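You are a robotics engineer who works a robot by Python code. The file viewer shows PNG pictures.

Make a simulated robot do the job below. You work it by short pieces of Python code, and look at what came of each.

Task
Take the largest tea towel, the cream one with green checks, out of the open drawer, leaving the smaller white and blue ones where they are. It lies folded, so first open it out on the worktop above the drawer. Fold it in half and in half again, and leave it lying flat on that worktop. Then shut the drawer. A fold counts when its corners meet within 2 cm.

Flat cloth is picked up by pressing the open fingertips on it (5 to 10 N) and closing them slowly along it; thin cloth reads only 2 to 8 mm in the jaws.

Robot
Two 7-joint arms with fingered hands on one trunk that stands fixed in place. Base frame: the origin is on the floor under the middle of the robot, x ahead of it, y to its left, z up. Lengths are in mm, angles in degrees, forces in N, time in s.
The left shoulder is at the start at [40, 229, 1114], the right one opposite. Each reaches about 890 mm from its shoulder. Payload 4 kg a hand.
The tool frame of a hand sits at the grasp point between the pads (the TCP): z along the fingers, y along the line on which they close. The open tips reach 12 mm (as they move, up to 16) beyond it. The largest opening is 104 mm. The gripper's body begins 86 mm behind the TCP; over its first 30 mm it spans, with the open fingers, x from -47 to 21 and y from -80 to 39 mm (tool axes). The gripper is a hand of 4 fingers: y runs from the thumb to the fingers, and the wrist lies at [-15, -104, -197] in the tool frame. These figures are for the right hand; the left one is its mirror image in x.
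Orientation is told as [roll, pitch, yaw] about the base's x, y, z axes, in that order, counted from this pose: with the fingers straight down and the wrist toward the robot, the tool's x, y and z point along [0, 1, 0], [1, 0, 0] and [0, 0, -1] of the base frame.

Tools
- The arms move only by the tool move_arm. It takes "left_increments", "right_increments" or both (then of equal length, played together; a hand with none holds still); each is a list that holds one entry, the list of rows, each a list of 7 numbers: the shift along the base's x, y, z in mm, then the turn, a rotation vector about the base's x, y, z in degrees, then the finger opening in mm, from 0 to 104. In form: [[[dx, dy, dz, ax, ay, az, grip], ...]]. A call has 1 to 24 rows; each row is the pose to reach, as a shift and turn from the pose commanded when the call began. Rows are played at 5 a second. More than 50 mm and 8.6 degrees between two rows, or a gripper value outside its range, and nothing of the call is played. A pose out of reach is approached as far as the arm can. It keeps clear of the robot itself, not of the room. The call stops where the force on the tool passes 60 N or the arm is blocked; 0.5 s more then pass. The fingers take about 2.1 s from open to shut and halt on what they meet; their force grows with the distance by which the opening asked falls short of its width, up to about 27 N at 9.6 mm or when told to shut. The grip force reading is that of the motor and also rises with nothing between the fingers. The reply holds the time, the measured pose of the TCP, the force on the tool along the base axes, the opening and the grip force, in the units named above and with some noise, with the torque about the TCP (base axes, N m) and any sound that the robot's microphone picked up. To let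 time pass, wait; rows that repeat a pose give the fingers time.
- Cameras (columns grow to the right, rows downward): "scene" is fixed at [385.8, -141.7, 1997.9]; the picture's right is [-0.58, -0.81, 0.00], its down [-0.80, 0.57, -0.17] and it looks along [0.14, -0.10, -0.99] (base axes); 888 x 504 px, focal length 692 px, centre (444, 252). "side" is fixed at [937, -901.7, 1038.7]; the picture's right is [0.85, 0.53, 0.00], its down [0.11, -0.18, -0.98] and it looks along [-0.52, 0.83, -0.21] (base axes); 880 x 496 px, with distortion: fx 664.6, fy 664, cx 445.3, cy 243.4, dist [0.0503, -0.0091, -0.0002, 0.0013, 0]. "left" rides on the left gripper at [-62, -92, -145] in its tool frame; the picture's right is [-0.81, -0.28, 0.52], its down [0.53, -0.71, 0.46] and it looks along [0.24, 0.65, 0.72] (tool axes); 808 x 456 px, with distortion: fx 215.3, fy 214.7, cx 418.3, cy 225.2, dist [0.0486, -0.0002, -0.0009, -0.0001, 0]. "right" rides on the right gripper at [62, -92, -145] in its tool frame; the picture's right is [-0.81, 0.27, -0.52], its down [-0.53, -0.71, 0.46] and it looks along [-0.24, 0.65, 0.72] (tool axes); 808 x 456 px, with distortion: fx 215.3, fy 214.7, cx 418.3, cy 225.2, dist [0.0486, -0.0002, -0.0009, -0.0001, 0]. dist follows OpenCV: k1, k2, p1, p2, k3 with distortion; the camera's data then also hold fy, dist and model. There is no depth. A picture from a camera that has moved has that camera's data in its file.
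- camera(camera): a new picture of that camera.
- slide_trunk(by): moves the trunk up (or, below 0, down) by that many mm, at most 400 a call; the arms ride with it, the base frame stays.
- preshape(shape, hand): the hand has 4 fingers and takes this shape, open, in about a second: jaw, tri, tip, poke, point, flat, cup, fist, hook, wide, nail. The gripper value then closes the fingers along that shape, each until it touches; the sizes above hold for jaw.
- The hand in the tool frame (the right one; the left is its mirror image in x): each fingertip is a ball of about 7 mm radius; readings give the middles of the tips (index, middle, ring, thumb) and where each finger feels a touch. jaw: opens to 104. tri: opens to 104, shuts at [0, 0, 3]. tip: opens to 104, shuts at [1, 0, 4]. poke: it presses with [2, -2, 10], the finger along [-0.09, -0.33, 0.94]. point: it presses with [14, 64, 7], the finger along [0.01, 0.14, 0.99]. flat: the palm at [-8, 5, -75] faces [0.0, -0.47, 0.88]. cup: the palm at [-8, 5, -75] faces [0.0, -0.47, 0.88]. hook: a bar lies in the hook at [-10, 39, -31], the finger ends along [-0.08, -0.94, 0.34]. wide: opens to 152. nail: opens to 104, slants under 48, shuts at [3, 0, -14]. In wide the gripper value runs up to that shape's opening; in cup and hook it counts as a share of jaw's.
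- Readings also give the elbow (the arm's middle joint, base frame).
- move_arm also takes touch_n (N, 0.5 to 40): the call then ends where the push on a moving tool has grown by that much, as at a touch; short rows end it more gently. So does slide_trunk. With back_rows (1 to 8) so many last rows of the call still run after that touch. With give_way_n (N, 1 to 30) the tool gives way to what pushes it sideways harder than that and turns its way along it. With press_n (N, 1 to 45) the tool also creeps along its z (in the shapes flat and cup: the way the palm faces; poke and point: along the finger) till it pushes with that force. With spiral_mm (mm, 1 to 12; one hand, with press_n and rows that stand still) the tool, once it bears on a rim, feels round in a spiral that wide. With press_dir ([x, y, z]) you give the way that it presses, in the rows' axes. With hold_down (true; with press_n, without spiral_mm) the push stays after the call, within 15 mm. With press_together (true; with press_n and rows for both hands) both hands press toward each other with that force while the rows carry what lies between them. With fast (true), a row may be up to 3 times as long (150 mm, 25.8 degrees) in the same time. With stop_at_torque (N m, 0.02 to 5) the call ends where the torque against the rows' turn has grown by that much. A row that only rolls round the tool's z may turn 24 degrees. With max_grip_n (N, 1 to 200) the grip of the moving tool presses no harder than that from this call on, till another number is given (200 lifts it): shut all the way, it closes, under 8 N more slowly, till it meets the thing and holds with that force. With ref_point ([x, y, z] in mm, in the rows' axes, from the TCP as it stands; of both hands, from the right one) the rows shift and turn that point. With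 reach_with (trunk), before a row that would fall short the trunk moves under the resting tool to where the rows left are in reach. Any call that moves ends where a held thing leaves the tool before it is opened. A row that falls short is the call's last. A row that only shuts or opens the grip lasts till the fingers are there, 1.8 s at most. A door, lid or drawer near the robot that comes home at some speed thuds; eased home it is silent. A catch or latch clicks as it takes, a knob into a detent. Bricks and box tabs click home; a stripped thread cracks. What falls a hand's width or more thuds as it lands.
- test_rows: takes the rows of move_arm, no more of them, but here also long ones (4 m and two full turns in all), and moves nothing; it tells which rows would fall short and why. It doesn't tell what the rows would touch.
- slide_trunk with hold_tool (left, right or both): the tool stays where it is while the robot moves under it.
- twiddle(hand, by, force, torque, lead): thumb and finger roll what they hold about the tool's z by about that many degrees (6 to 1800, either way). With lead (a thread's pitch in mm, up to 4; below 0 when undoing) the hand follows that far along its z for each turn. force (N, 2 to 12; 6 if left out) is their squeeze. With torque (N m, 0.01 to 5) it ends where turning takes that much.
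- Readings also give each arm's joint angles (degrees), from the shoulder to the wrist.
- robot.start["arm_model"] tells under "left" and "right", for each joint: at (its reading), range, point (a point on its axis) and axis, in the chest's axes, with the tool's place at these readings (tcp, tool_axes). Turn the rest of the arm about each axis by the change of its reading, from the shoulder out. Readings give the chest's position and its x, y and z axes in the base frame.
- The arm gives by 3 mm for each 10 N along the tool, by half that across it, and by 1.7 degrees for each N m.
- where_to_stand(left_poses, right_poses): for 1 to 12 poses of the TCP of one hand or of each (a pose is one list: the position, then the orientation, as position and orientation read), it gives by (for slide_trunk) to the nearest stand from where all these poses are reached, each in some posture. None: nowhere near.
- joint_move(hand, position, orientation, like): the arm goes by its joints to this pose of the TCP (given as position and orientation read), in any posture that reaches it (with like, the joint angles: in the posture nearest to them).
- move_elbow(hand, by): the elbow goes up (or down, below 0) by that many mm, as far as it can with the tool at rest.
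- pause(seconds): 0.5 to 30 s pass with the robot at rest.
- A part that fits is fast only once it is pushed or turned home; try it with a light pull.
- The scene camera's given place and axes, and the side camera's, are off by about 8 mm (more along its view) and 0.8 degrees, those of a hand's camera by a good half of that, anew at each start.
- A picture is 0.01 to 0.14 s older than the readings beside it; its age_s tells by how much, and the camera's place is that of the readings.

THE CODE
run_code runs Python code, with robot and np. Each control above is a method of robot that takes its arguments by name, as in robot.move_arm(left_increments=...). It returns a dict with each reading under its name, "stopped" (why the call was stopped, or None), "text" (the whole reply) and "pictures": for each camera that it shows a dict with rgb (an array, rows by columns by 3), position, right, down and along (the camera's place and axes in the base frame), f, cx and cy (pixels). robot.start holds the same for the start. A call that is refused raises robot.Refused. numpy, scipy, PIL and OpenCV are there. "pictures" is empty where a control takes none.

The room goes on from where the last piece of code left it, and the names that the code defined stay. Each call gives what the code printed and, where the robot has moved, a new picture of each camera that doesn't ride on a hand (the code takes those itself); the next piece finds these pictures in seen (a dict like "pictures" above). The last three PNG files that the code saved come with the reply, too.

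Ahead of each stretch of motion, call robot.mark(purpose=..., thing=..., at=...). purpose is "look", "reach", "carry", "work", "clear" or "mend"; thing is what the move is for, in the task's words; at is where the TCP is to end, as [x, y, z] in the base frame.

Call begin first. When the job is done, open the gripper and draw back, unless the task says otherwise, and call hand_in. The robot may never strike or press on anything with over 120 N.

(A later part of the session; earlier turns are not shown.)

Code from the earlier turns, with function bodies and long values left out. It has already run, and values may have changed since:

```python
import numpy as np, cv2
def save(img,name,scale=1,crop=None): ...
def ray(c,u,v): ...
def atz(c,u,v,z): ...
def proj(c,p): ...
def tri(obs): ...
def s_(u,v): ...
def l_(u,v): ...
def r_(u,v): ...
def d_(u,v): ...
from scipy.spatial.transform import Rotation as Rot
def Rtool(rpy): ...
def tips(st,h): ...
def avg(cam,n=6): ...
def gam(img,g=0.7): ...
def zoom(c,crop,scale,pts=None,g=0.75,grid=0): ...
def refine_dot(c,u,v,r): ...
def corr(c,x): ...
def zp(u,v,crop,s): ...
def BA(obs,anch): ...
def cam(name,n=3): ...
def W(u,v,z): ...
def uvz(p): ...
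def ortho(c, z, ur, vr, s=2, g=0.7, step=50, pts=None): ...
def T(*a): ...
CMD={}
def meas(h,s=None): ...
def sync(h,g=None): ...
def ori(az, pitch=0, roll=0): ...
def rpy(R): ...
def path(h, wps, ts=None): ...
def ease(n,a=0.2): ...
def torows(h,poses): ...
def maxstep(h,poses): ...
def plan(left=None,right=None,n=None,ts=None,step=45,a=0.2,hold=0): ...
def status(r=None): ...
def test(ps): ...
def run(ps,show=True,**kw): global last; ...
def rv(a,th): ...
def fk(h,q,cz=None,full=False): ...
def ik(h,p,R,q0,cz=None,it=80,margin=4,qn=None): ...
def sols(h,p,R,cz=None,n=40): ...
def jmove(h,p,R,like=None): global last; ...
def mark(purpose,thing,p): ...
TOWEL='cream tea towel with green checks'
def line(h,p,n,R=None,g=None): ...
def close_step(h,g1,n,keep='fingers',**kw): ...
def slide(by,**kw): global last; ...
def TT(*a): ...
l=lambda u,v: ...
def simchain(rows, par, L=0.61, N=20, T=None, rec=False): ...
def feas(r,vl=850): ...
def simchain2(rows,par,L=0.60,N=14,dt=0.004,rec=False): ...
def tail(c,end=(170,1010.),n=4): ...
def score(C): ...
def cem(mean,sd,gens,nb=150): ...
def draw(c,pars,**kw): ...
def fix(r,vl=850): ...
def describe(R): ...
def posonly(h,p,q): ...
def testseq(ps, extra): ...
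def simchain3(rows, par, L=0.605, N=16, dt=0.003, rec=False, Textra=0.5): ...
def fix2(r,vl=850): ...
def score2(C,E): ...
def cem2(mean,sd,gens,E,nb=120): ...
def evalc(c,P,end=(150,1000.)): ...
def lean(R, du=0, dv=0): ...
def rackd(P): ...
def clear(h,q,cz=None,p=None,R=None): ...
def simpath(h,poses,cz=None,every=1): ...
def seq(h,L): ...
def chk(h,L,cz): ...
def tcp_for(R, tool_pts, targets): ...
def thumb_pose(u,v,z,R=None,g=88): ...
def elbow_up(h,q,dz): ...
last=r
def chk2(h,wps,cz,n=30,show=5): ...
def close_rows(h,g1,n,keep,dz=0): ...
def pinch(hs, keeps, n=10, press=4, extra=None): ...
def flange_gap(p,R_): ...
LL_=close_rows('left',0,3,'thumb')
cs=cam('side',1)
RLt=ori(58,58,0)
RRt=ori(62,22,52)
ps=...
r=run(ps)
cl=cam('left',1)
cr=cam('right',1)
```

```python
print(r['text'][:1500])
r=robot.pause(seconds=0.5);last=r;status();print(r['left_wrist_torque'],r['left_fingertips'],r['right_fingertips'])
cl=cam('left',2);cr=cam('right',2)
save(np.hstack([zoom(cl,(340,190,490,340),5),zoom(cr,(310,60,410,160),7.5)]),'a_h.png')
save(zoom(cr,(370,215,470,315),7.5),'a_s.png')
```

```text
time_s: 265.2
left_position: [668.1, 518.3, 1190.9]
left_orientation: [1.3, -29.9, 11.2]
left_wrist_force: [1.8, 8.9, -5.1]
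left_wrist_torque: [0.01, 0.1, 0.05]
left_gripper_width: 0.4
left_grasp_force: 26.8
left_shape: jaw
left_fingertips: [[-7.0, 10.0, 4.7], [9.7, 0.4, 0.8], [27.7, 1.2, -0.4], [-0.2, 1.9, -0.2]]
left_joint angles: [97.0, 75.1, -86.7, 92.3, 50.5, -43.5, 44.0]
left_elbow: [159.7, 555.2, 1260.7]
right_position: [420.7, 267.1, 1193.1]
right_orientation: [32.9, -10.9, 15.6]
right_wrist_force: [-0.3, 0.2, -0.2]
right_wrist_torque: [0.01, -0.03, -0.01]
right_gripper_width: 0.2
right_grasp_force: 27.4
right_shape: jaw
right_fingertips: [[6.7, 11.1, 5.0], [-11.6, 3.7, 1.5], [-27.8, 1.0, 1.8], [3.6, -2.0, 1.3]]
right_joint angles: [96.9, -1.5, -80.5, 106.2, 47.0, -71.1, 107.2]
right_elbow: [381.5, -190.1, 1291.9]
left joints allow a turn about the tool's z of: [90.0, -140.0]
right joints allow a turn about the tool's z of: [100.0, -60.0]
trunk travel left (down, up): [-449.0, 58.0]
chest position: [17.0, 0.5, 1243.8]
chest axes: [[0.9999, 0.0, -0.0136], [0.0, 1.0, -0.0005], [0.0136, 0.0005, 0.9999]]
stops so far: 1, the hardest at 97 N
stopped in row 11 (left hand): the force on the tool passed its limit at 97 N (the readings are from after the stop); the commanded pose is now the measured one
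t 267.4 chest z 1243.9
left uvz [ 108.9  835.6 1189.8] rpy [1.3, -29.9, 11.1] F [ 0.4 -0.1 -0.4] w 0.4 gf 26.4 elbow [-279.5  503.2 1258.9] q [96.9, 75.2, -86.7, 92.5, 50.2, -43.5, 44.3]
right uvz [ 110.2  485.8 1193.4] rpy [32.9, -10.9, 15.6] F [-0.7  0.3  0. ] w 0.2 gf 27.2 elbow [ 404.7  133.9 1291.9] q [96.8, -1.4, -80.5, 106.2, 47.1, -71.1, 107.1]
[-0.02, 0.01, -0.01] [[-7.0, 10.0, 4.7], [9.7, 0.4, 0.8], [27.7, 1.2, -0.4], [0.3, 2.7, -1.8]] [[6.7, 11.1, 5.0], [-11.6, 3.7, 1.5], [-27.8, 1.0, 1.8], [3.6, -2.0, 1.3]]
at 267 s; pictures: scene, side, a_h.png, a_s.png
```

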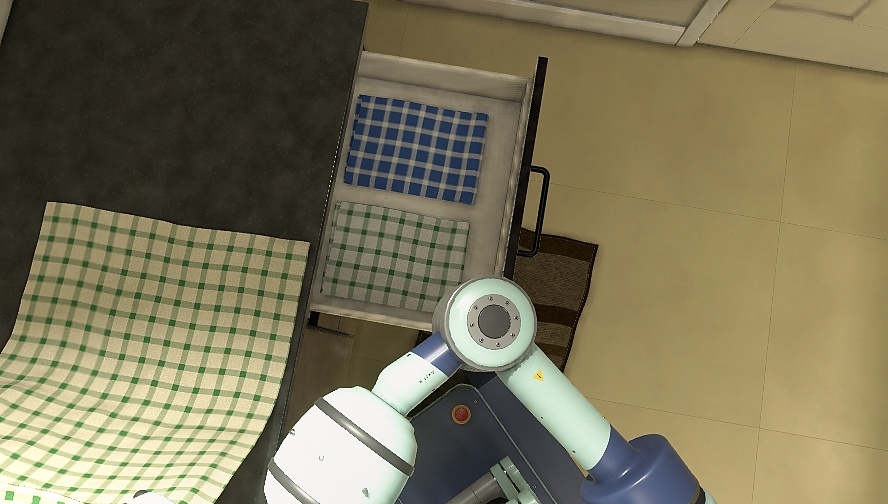

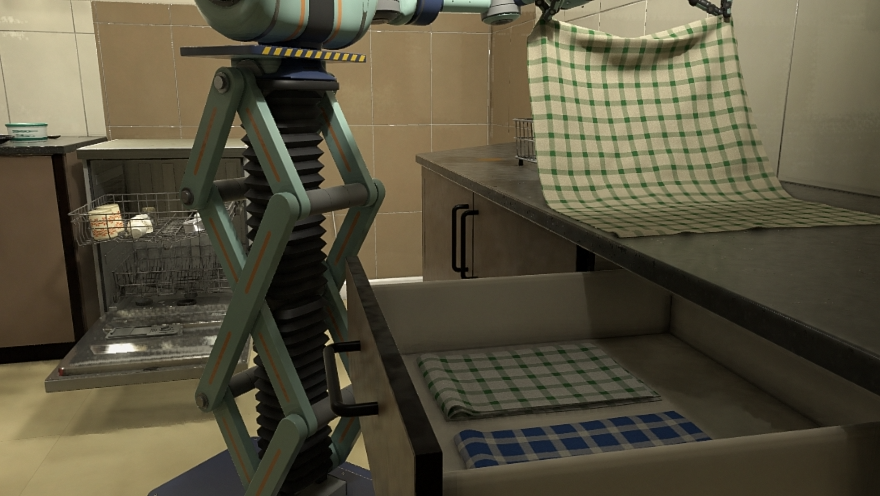

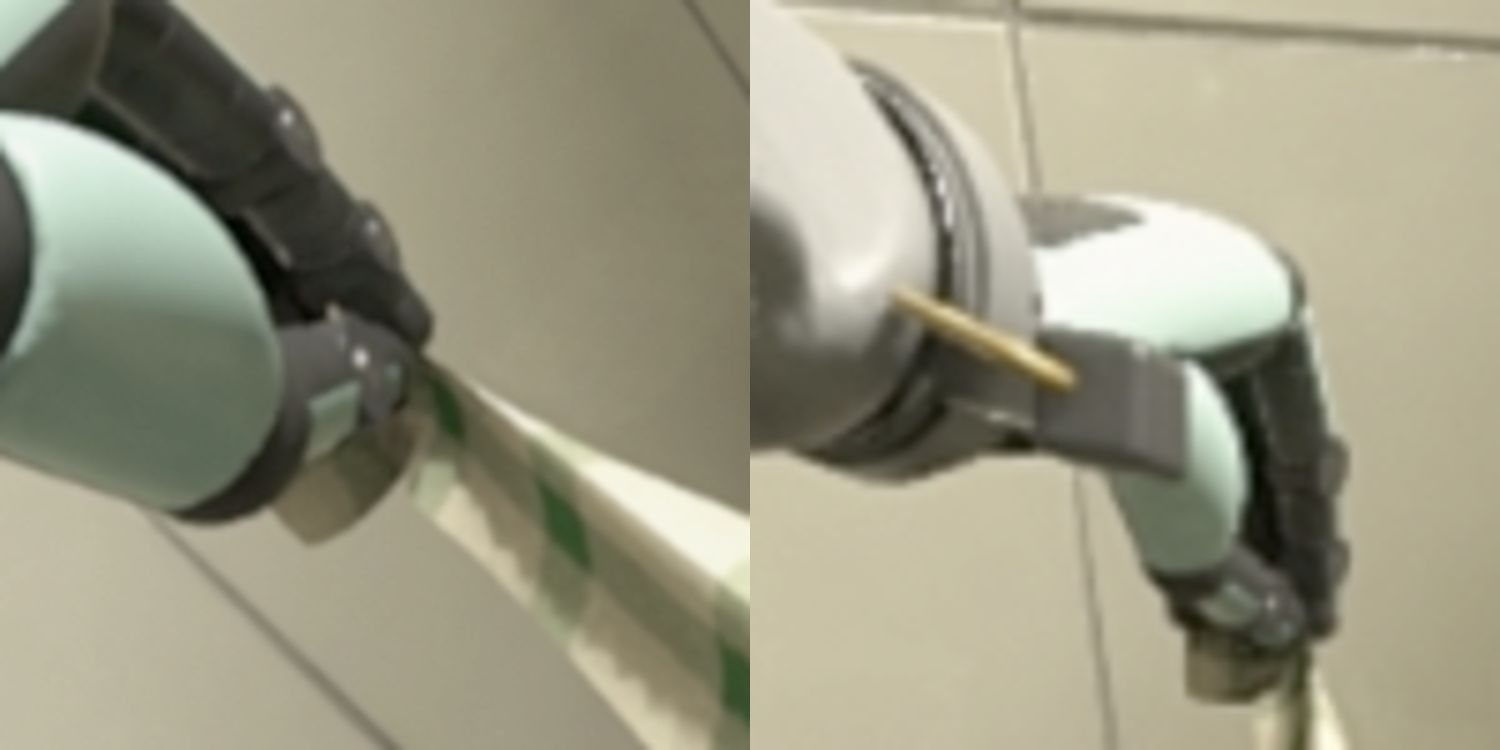

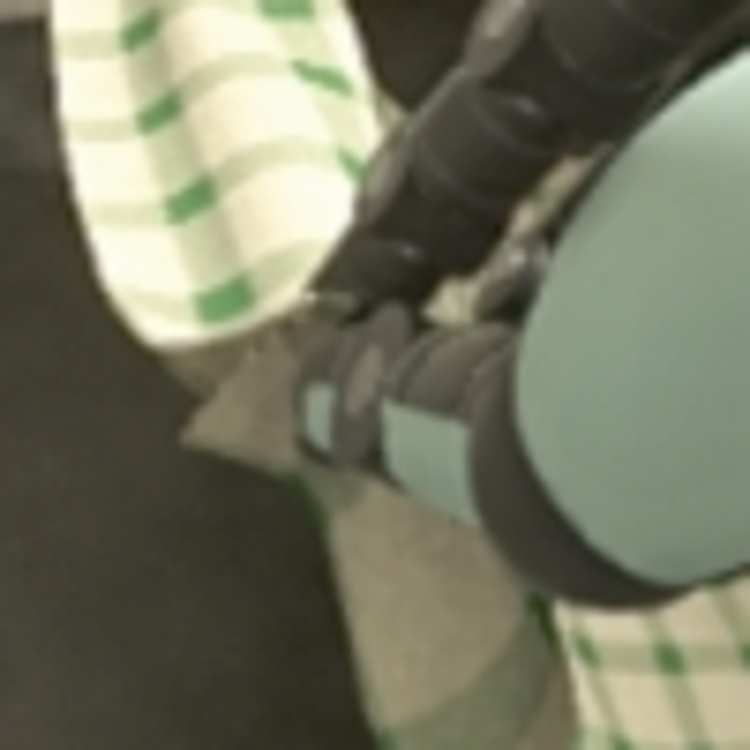

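```python
sync('left',0);sync('right',0)
ps=plan(left=[((105,832,1330),ori(57,42,0),0),((78,827,1508),RLt,0)],right=[((105,480,1330),ori(65,17,42),0),((78,476,1508),RRt,0)],n=12)
r=run(ps,max_grip_n=12)
print(last['left_fingertips'],last['right_fingertips'])
cl=cam('left',1);cr=cam('right',1)
save(np.vstack([cl['rgb'],cr['rgb']]),'a_h.png')
```

```text
t 270.9 chest z 1244.2
left uvz [  77.6  828.  1508.5] rpy [0.8, -58.2, 12.6] F [-0.3 -0.1 -0.1] w 0.4 gf 12.2 elbow [-265.   500.6 1319.3] q [118.0, 70.0, -75.6, 84.4, 50.1, -45.3, 33.6]
right uvz [  78.3  475.6 1508.9] rpy [54.1, -13.4, -0.1] F [-0.6  0.1 -1.3] w 0.2 gf 12.1 elbow [ 322.1   50.8 1501.4] q [137.4, -1.6, -76.0, 85.2, 75.2, -62.3, 121.3]
[[-8.7, 9.8, 5.3], [9.7, 0.4, 0.8], [27.7, 1.2, -0.4], [-0.2, 0.8, 0.0]] [[5.2, 11.1, 4.6], [-9.9, 2.4, 2.2], [-27.5, 0.0, 1.1], [3.3, -3.5, 2.3]]
at 271 s; pictures: scene, side, a_h.png
```

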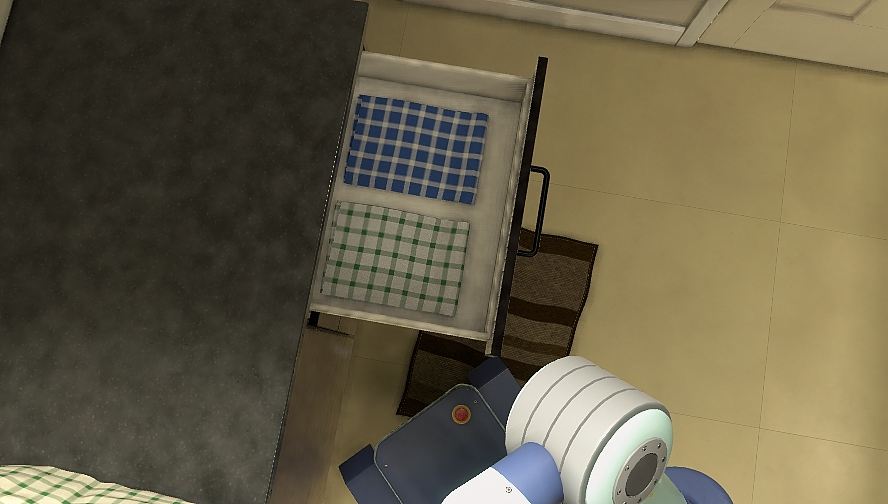

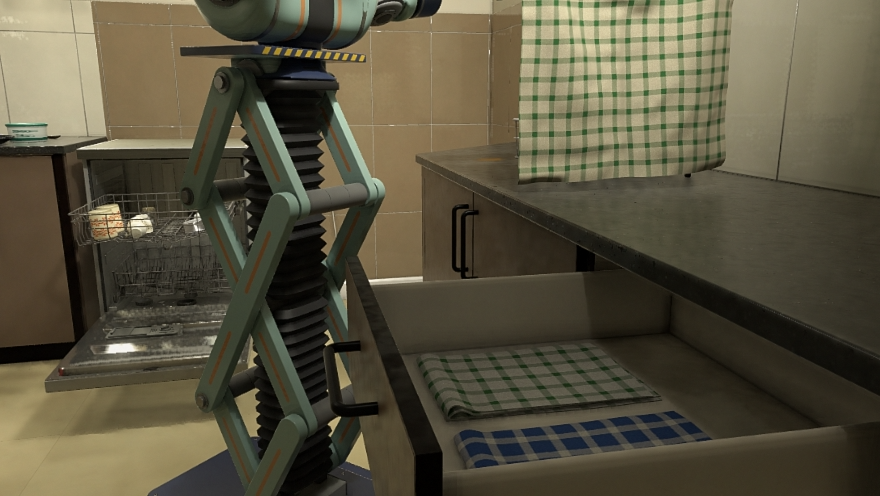

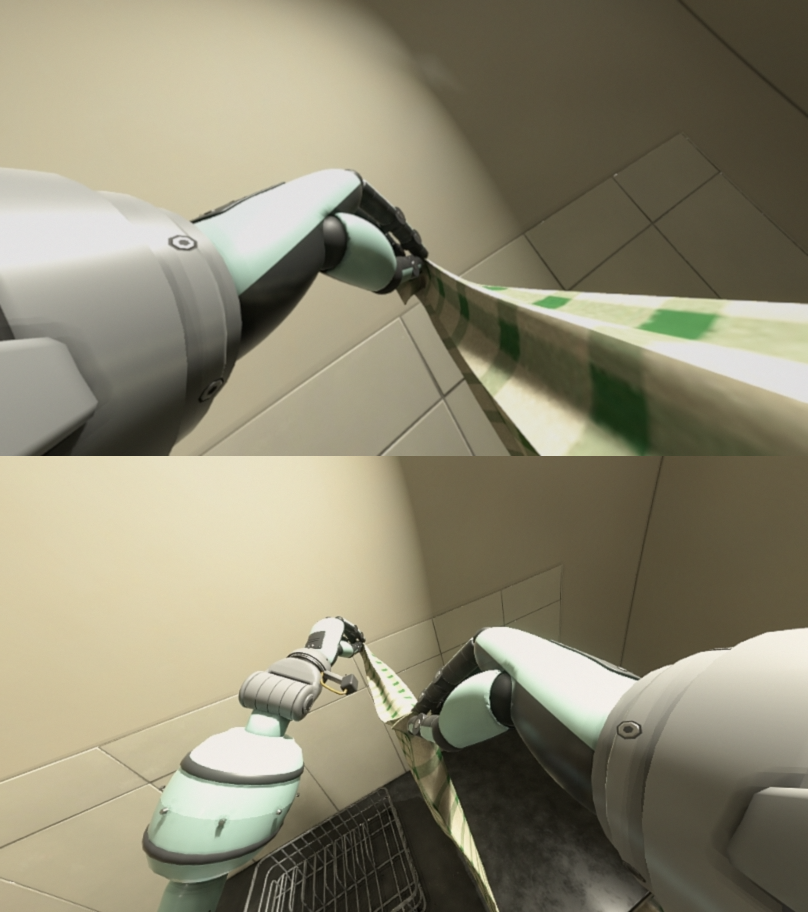

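```python
for i in range(25): robot.camera(camera='side')
cs=cam('side',4);cr=cam('right',4);c1=cam('scene',2)
save(zoom(cs,(490,100,760,200),5),'a_s.png');save(zoom(cr,(400,300,560,456),5),'a_h.png')
def atu(c,px,py,u):
    o,d=ray(c,px,py);o2=uvz(o);d2=uvz(o+100*d)-o2;return (o2+d2*(u-o2[0])/d2[0]).round(1)
```

```text
at 273 s; pictures: a_s.png, a_h.png
```

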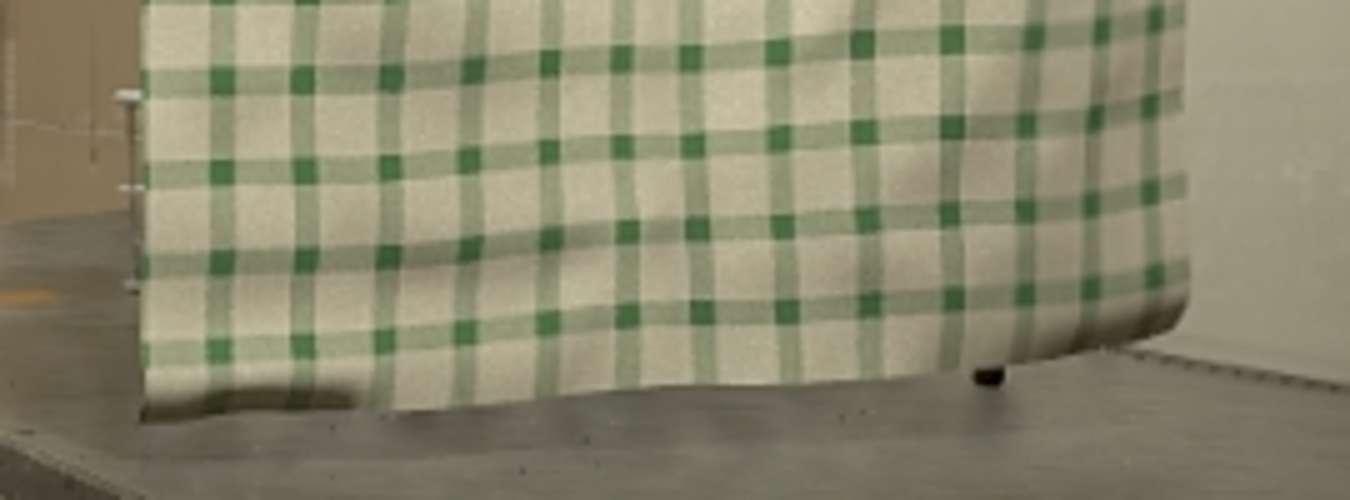

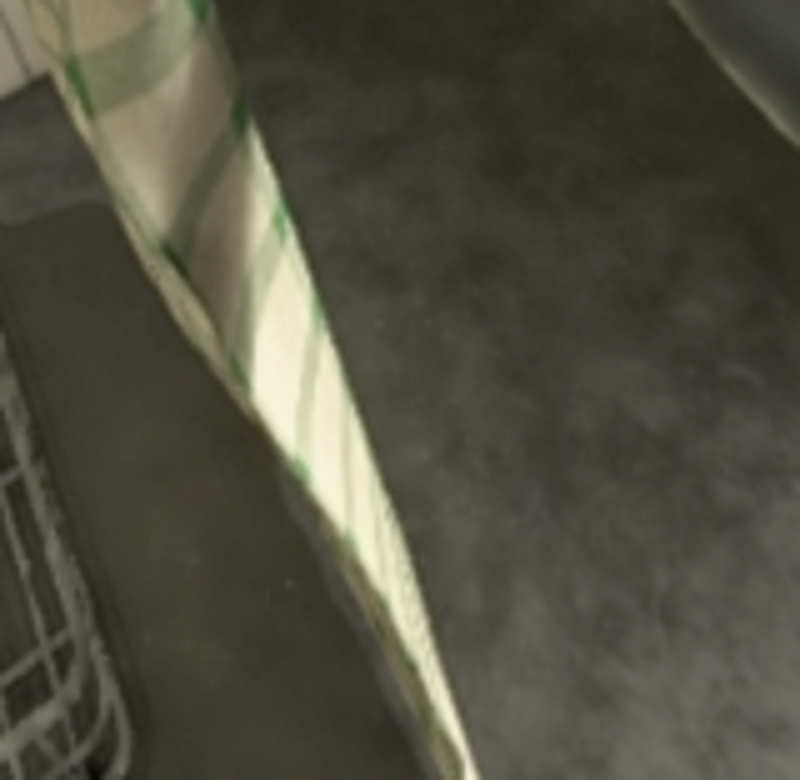

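```python
for p in [(140,422),(1180,328),(217,350),(627,316),(953,298),(1155,275),(217,81),(1155,20)]:
    print(p,atu(cs,*zp(*p,(490,100),5),80))
```

```text
(140, 422) [ 80.  448.3 874. ]
(1180, 328) [ 80.  899.5 900.3]
(217, 350) [ 80.  479.5 902. ]
(627, 316) [ 80.  652.1 911.1]
(953, 298) [ 80.  795.1 914.6]
(1155, 275) [ 80.  886.6 922.2]
(217, 81) [  80.   475.3 1003.4]
(1155, 20) [  80.   873.2 1024.7]
at 273 s; pictures: none, as the robot has not moved
```

```python
from scipy.spatial.transform import Slerp
def slerp(Ra,Rb,f): return Slerp([0,1],Rot.from_matrix([Ra,Rb]))([float(np.clip(f,0,1))]).as_matrix()[0]
RLf=ori(52,62);RRf=ori(68,18,16)
Ds=[-6,2,14,32,56,84,114,146,178,210,240,268,292,308,314]
Lp=[(W(80,834,1496),RLt,0)];Rp=[(W(80,483,1505),RRt,0)]
for D in Ds:
    x=92+D+(16*(1-np.exp(-D/40)) if D>0 else 0);f=max(D,0)/314
    Lp.append((W(x,838,1478-D),slerp(RLt,RLf,f),0));Rp.append((W(x,487,1495-D),slerp(RRt,RRf,f),0))
ps={'left':Lp,'right':Rp};print(maxstep('left',Lp),maxstep('right',Rp),uvz(Lp[-1][0]))
test(ps)
```

```text
(np.float64(45.61663526525324), np.float64(0.7347860773390574)) (np.float64(45.61663526525325), np.float64(3.7769691585419523)) [ 422.  838. 1164.]
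16 rows: every row is in reach
left fingertips at the last pose, as now bent (base frame): [[900.0, 290.0, 1171.0], [890.0, 307.0, 1165.0], [887.0, 325.0, 1165.0], [891.0, 297.0, 1165.0]]
right fingertips at the last pose, as now bent (base frame): [[652.0, 57.0, 1181.0], [650.0, 41.0, 1177.0], [653.0, 23.0, 1173.0], [639.0, 51.0, 1180.0]]
at 273 s; pictures: scene, side
```

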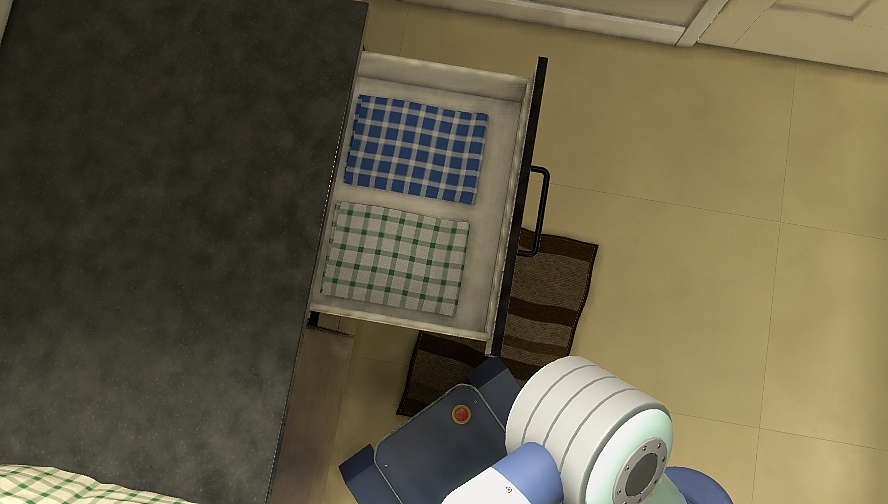

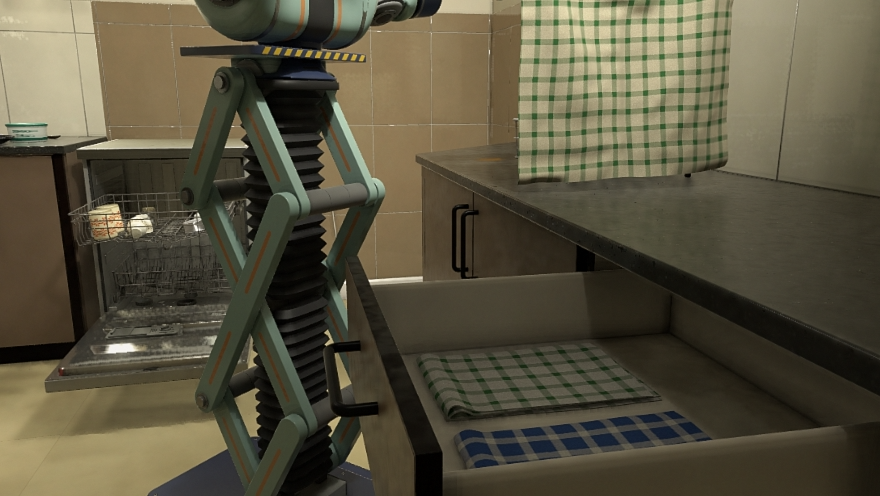

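```python
Ds=-8+322*np.array(ease(22,0.22))
Lp=[(W(79,831,1500),RLt,0),(W(81,836,1491),RLt,0)];Rp=[(W(79,480,1507),RRt,0),(W(81,485,1505),RRt,0)]
for D in Ds:
    x=92+D+(16*(1-np.exp(-D/40)) if D>0 else 0);f=max(D,0)/314
    Lp.append((W(x,838,1478-D),slerp(RLt,RLf,f),0));Rp.append((W(x,487,1495-D),slerp(RRt,RRf,f),0))
ps={'left':Lp,'right':Rp};print(Ds.round(0))
mark('work',TOWEL,(422,838,1164))
r=run(ps)
c1=cam('scene',1);cl=cam('left',1);cr=cam('right',1)
save(ortho(c1,862,(30,600),(350,950),1.6),'a_o.png');save(np.vstack([cl['rgb'],cr['rgb']]),'a_h.png')
```

```text
[ -2.   6.  17.  31.  48.  65.  83. 100. 118. 135. 153. 171. 188. 206. 223. 241. 258. 275. 289. 300. 308. 314.]
t 278.8 chest z 1243.8
left uvz [ 422.5  838.9 1164.4] rpy [0.0, -62.1, 7.3] F [ 0.   0.3 -0.6] w 0.4 gf 12.1 elbow [ -13.4  504.4 1163.2] q [72.8, 28.2, -64.2, 52.9, -35.7, -28.1, 99.7]
right uvz [ 422.6  487.4 1182.4] rpy [16.7, -17.1, 18.1] F [ 0.1  0.1 -0.7] w 0.2 gf 11.8 elbow [ 487.8    1.7 1355.4] q [111.5, 24.3, -104.2, 93.6, 65.8, -40.4, 73.5]
at 279 s; pictures: scene, side, a_o.png, a_h.png
```

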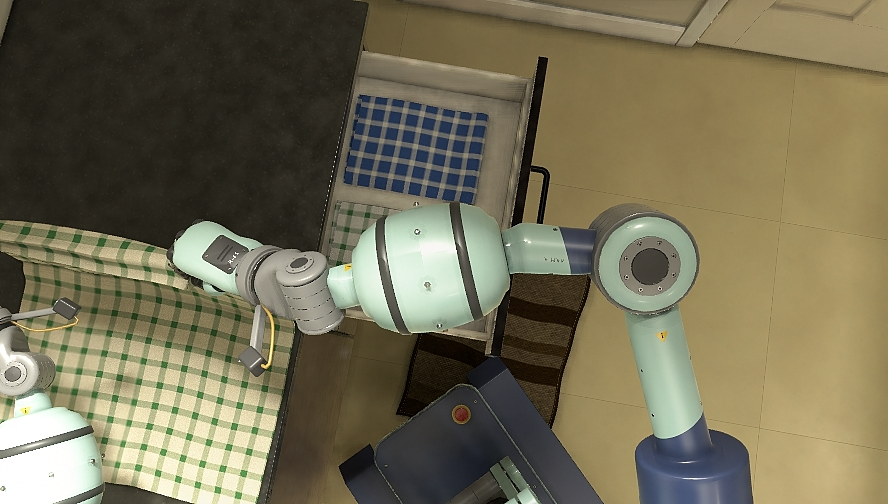

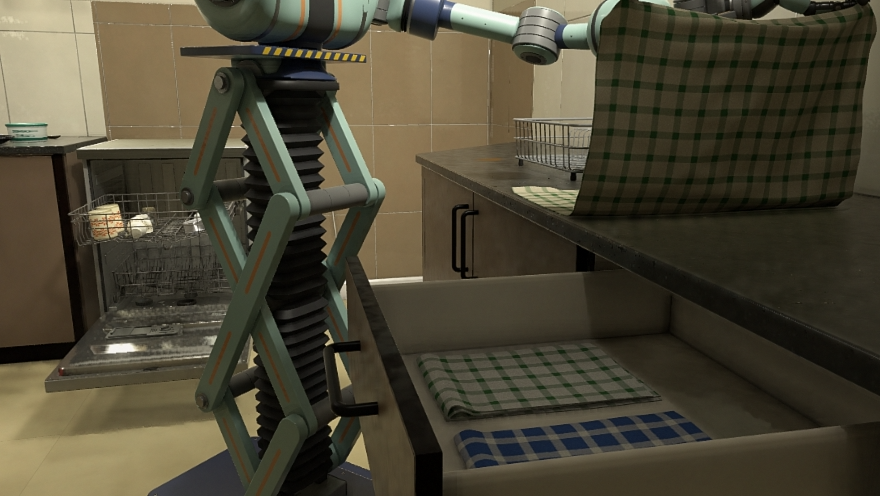

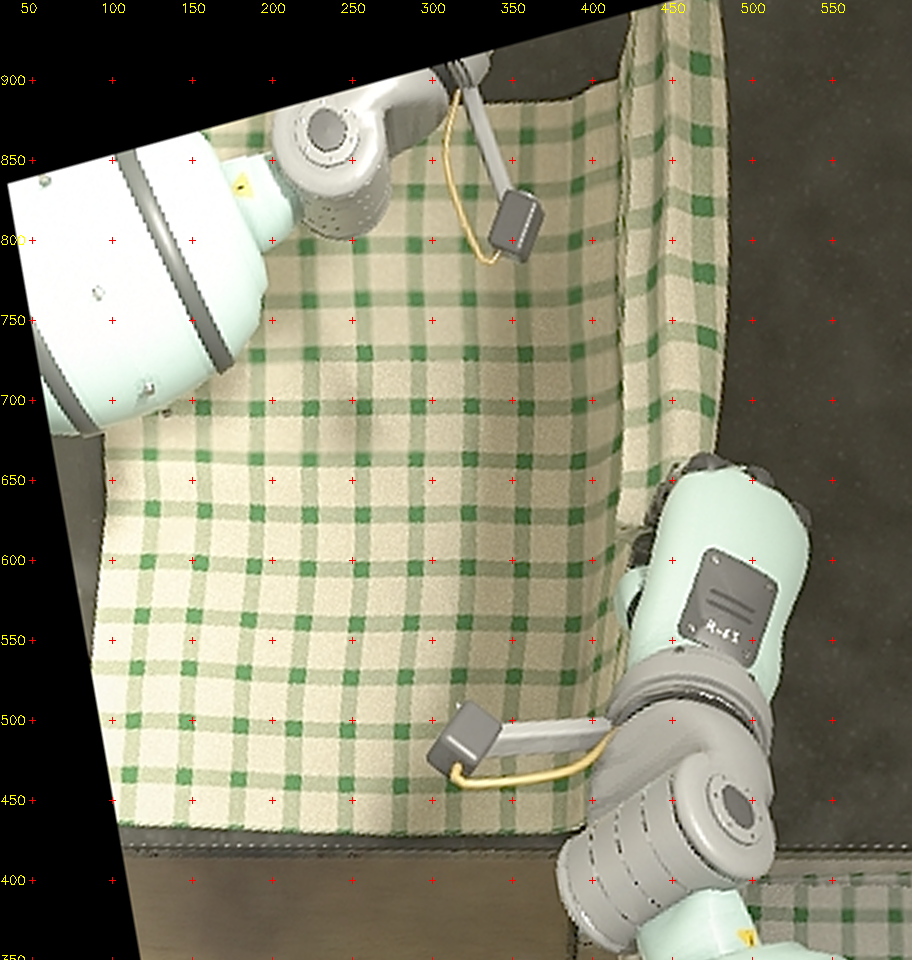

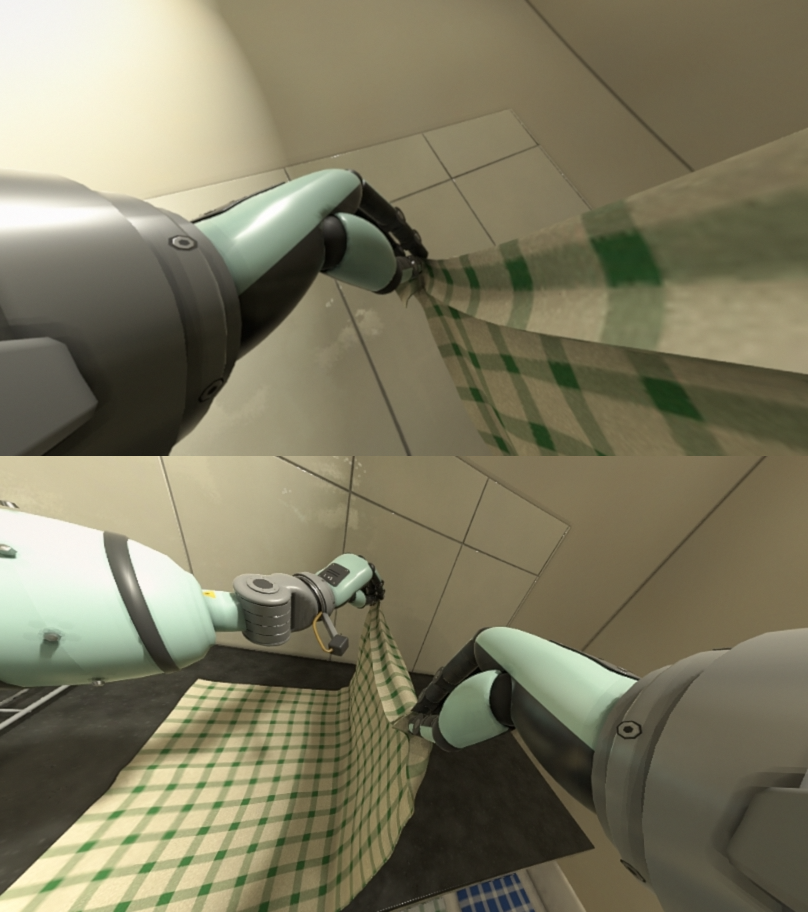

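```python
cr=cam('right',6);cs=cam('side',6);c1=cam('scene',4)
save(np.hstack([ortho(cr,862,(40,460),(400,940),1.7),ortho(c1,862,(40,460),(400,940),1.7)]),'a_o.png')
save(zoom(cs,(500,170,620,225),10),'a_s.png')
```

```text
at 280 s; pictures: a_o.png, a_s.png
```

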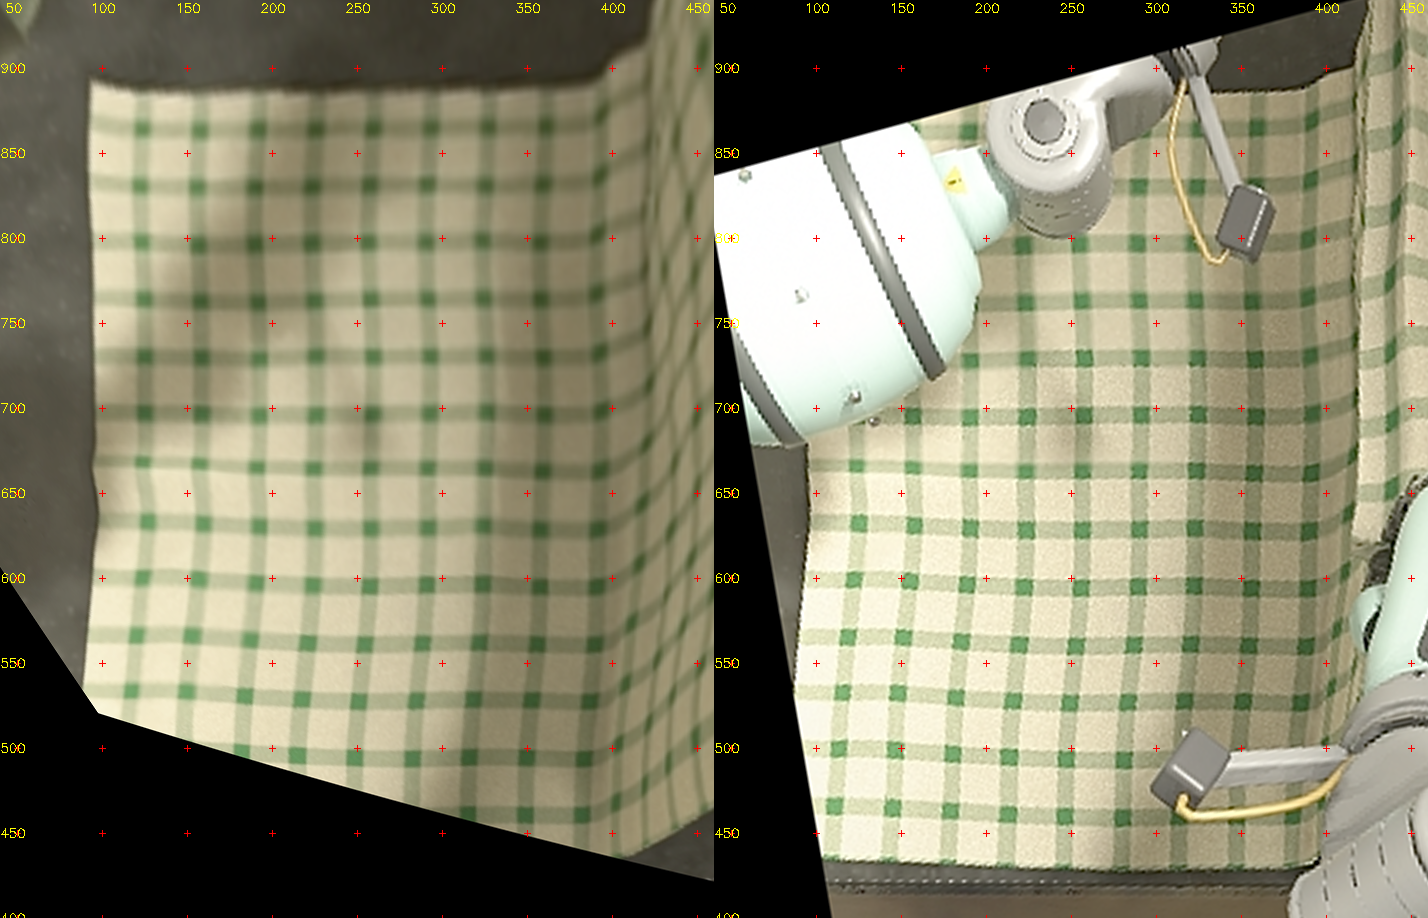

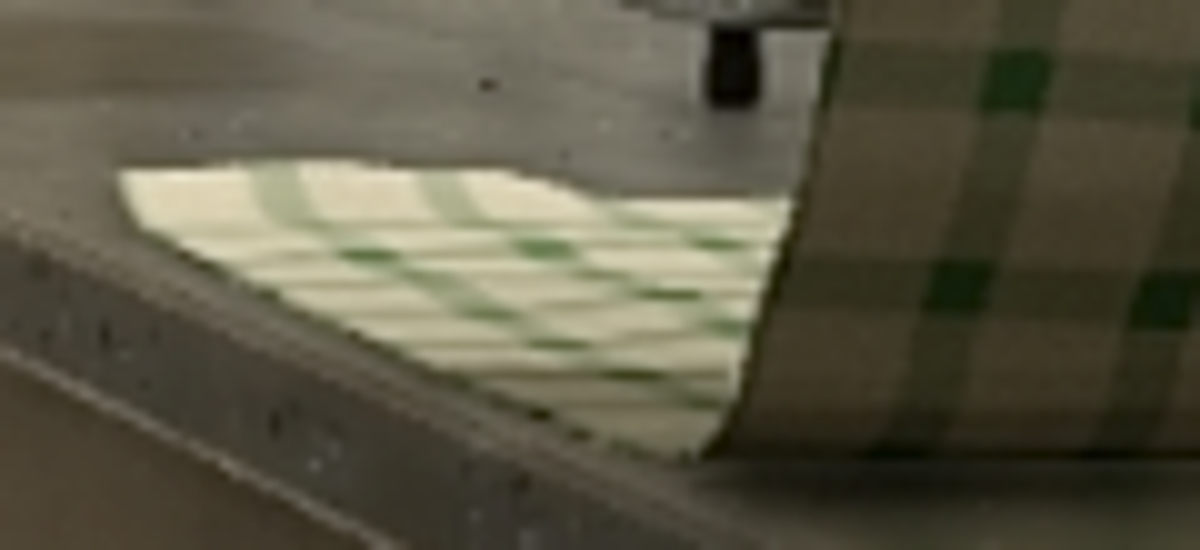

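```python
RLe=ori(55,2.5,3);RRe=ori(72,2,5)
def ret_pose(h,f):
    # f: 0 at the fold line, 1 at the end
    if h=='right':
        u=420+(104-420)*f;X=402-u;z=861+309-max(X,0)+13+6*f;v=487-2*f;R_=slerp(RRf,RRe,f*1.1)
    else:
        u=422+(137-422)*f;X=415-u;z=861+289-max(X,0)+13+6*f;v=838;R_=slerp(RLf,RLe,f*1.1)
    return (W(u,v,z),R_,0)
fs=0.66*np.array(ease(13,0.25))
ps={h:[ret_pose(h,f) for f in fs] for h in ('left','right')}
print([uvz(p[0]).round(0) for p in ps['left'][::3]],[uvz(p[0]).round(0) for p in ps['right'][::3]],maxstep('left',ps['left']))
test(ps)
mark('work',TOWEL,(137,838,877))
r=run(ps)
c1=cam('scene',1);cl=cam('left',1);cr=cam('right',1)
save(ortho(c1,864,(30,600),(350,950),1.6),'a_o.png');save(np.vstack([cl['rgb'],cr['rgb']]),'a_h.png')
```

```text
[array([ 416.,  838., 1163.]), array([ 372.,  838., 1122.]), array([ 319.,  838., 1069.]), array([ 266.,  838., 1017.]), array([234., 838., 986.])] [array([ 413.,  487., 1183.]), array([ 365.,  487., 1147.]), array([ 306.,  486., 1089.]), array([ 247.,  486., 1031.]), array([211., 486., 996.])] (np.float64(24.92102458550284), np.float64(4.104472502808423))
13 rows: every row is in reach
left fingertips at the last pose, as now bent (base frame): [[769.0, 424.0, 985.0], [756.0, 440.0, 986.0], [753.0, 457.0, 988.0], [758.0, 430.0, 987.0]]
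right fingertips at the last pose, as now bent (base frame): [[500.0, 205.0, 994.0], [499.0, 188.0, 993.0], [505.0, 170.0, 992.0], [488.0, 198.0, 995.0]]
t 282.7 chest z 1243.0
left uvz [233.8 838.3 988.3] rpy [2.0, -19.0, 8.8] F [ 0.1  0.1 -0.9] w 0.4 gf 12.0 elbow [-143.9  531.6 1208.5] q [81.2, 51.7, -91.9, 69.5, 43.5, -35.0, 53.4]
right uvz [211.8 484.3 997.6] rpy [8.3, -6.3, 25.1] F [ 0.7  0.1 -0.3] w 0.2 gf 12.0 elbow [ 405.2  131.1 1294.4] q [100.2, -1.2, -110.2, 98.1, 49.0, -55.5, 97.3]
at 283 s; pictures: scene, side, a_o.png, a_h.png
```

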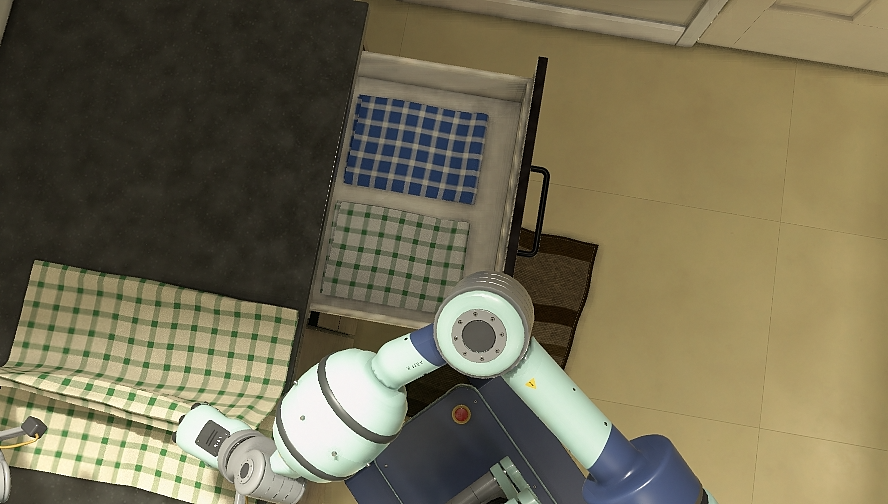

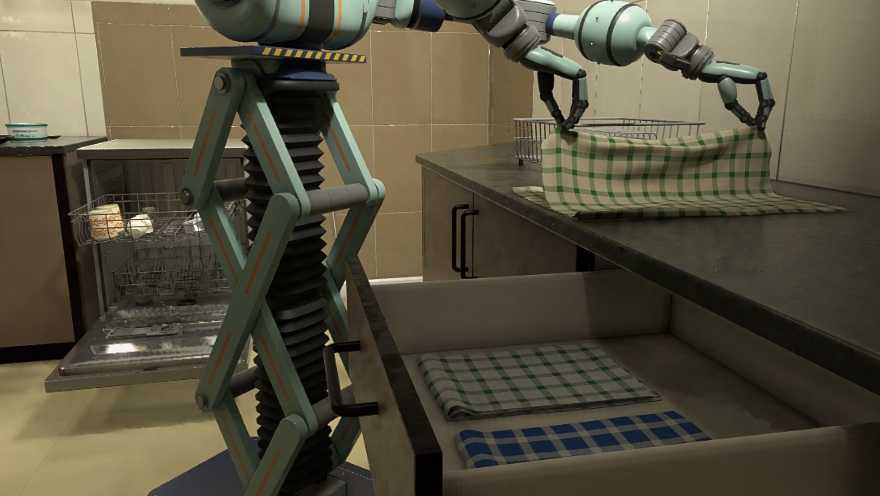

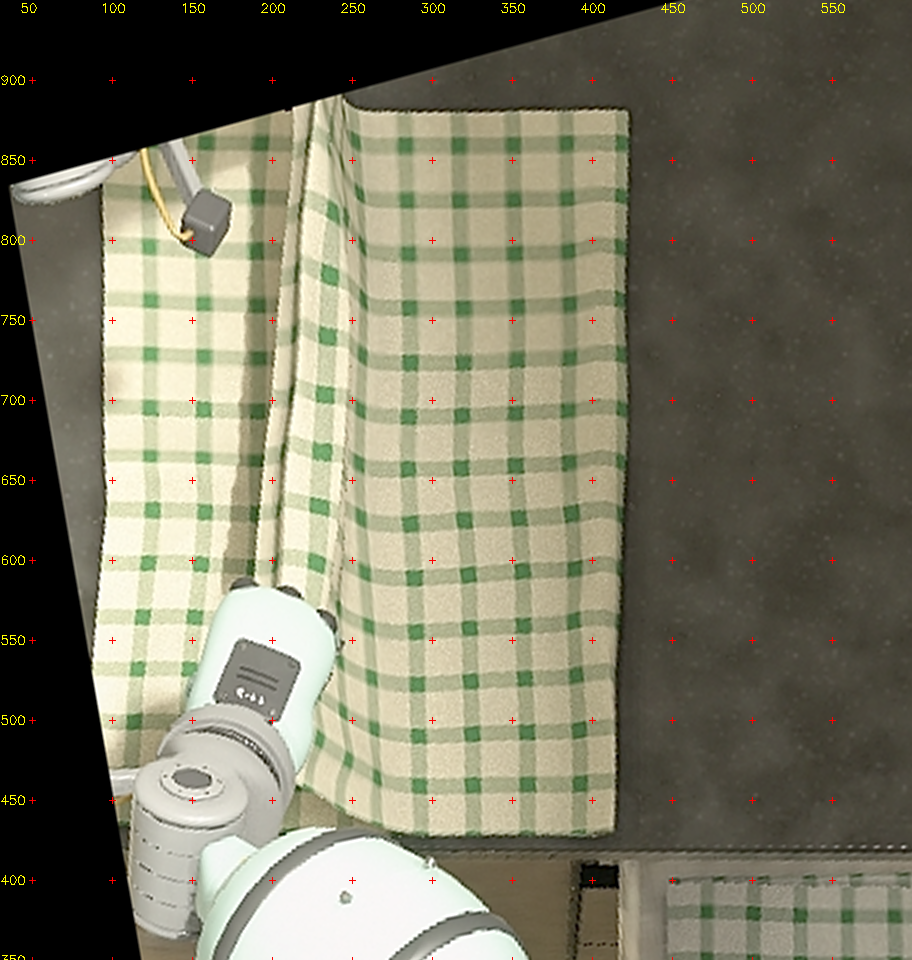

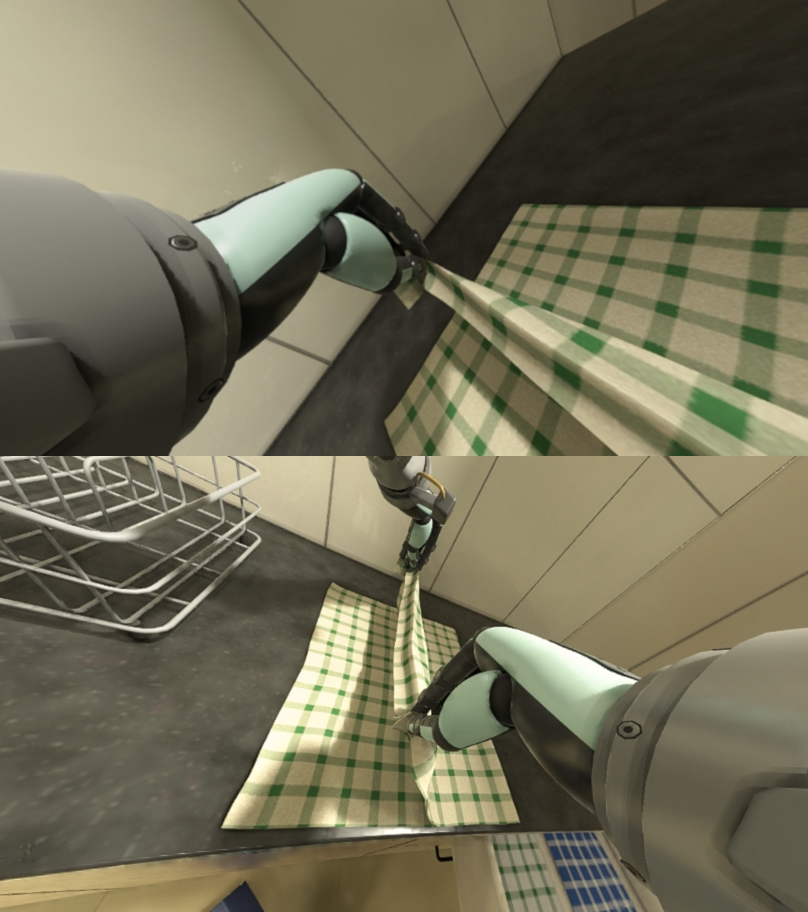

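```python
ps=plan(left=[((200,838,956),slerp(RLf,RLe,.86),0),((168,838,922),RLe,0),((143,839,894),RLe,0)],right=[((170,485,976),slerp(RRf,RRe,.86),0),((136,485,930),RRe,0),((112,485,894),RRe,0)],n=10)
test(ps)
r=run(ps)
c1=cam('scene',1);cl=cam('left',1);cr=cam('right',1)
save(ortho(c1,864,(30,600),(350,950),1.6),'a_o.png');save(np.hstack([zoom(cl,(330,170,560,400),3),zoom(cr,(300,170,530,400),3)]),'a_h.png')
```

```text
10 rows: every row is in reach
left fingertips at the last pose, as now bent (base frame): [[705.0, 489.0, 890.0], [692.0, 505.0, 894.0], [689.0, 522.0, 896.0], [694.0, 494.0, 895.0]]
right fingertips at the last pose, as now bent (base frame): [[429.0, 275.0, 890.0], [429.0, 257.0, 891.0], [434.0, 240.0, 891.0], [417.0, 267.0, 893.0]]
t 287.6 chest z 1245.4
left uvz [142.7 839.  895.6] rpy [2.8, -2.5, 9.8] F [-0.6  0.4  0.6] w 0.4 gf 12.4 elbow [-157.2  531.5 1190.1] q [77.2, 53.4, -95.5, 60.4, 68.7, -36.1, 30.0]
right uvz [112.4 483.9 893.5] rpy [5.2, -2.0, 27.3] F [-1.  -0.1  0.2] w 0.2 gf 11.6 elbow [ 332.1  143.7 1099.9] q [63.9, -11.2, -92.4, 86.2, 27.5, -74.8, 76.6]
at 288 s; pictures: scene, side, a_o.png, a_h.png
```

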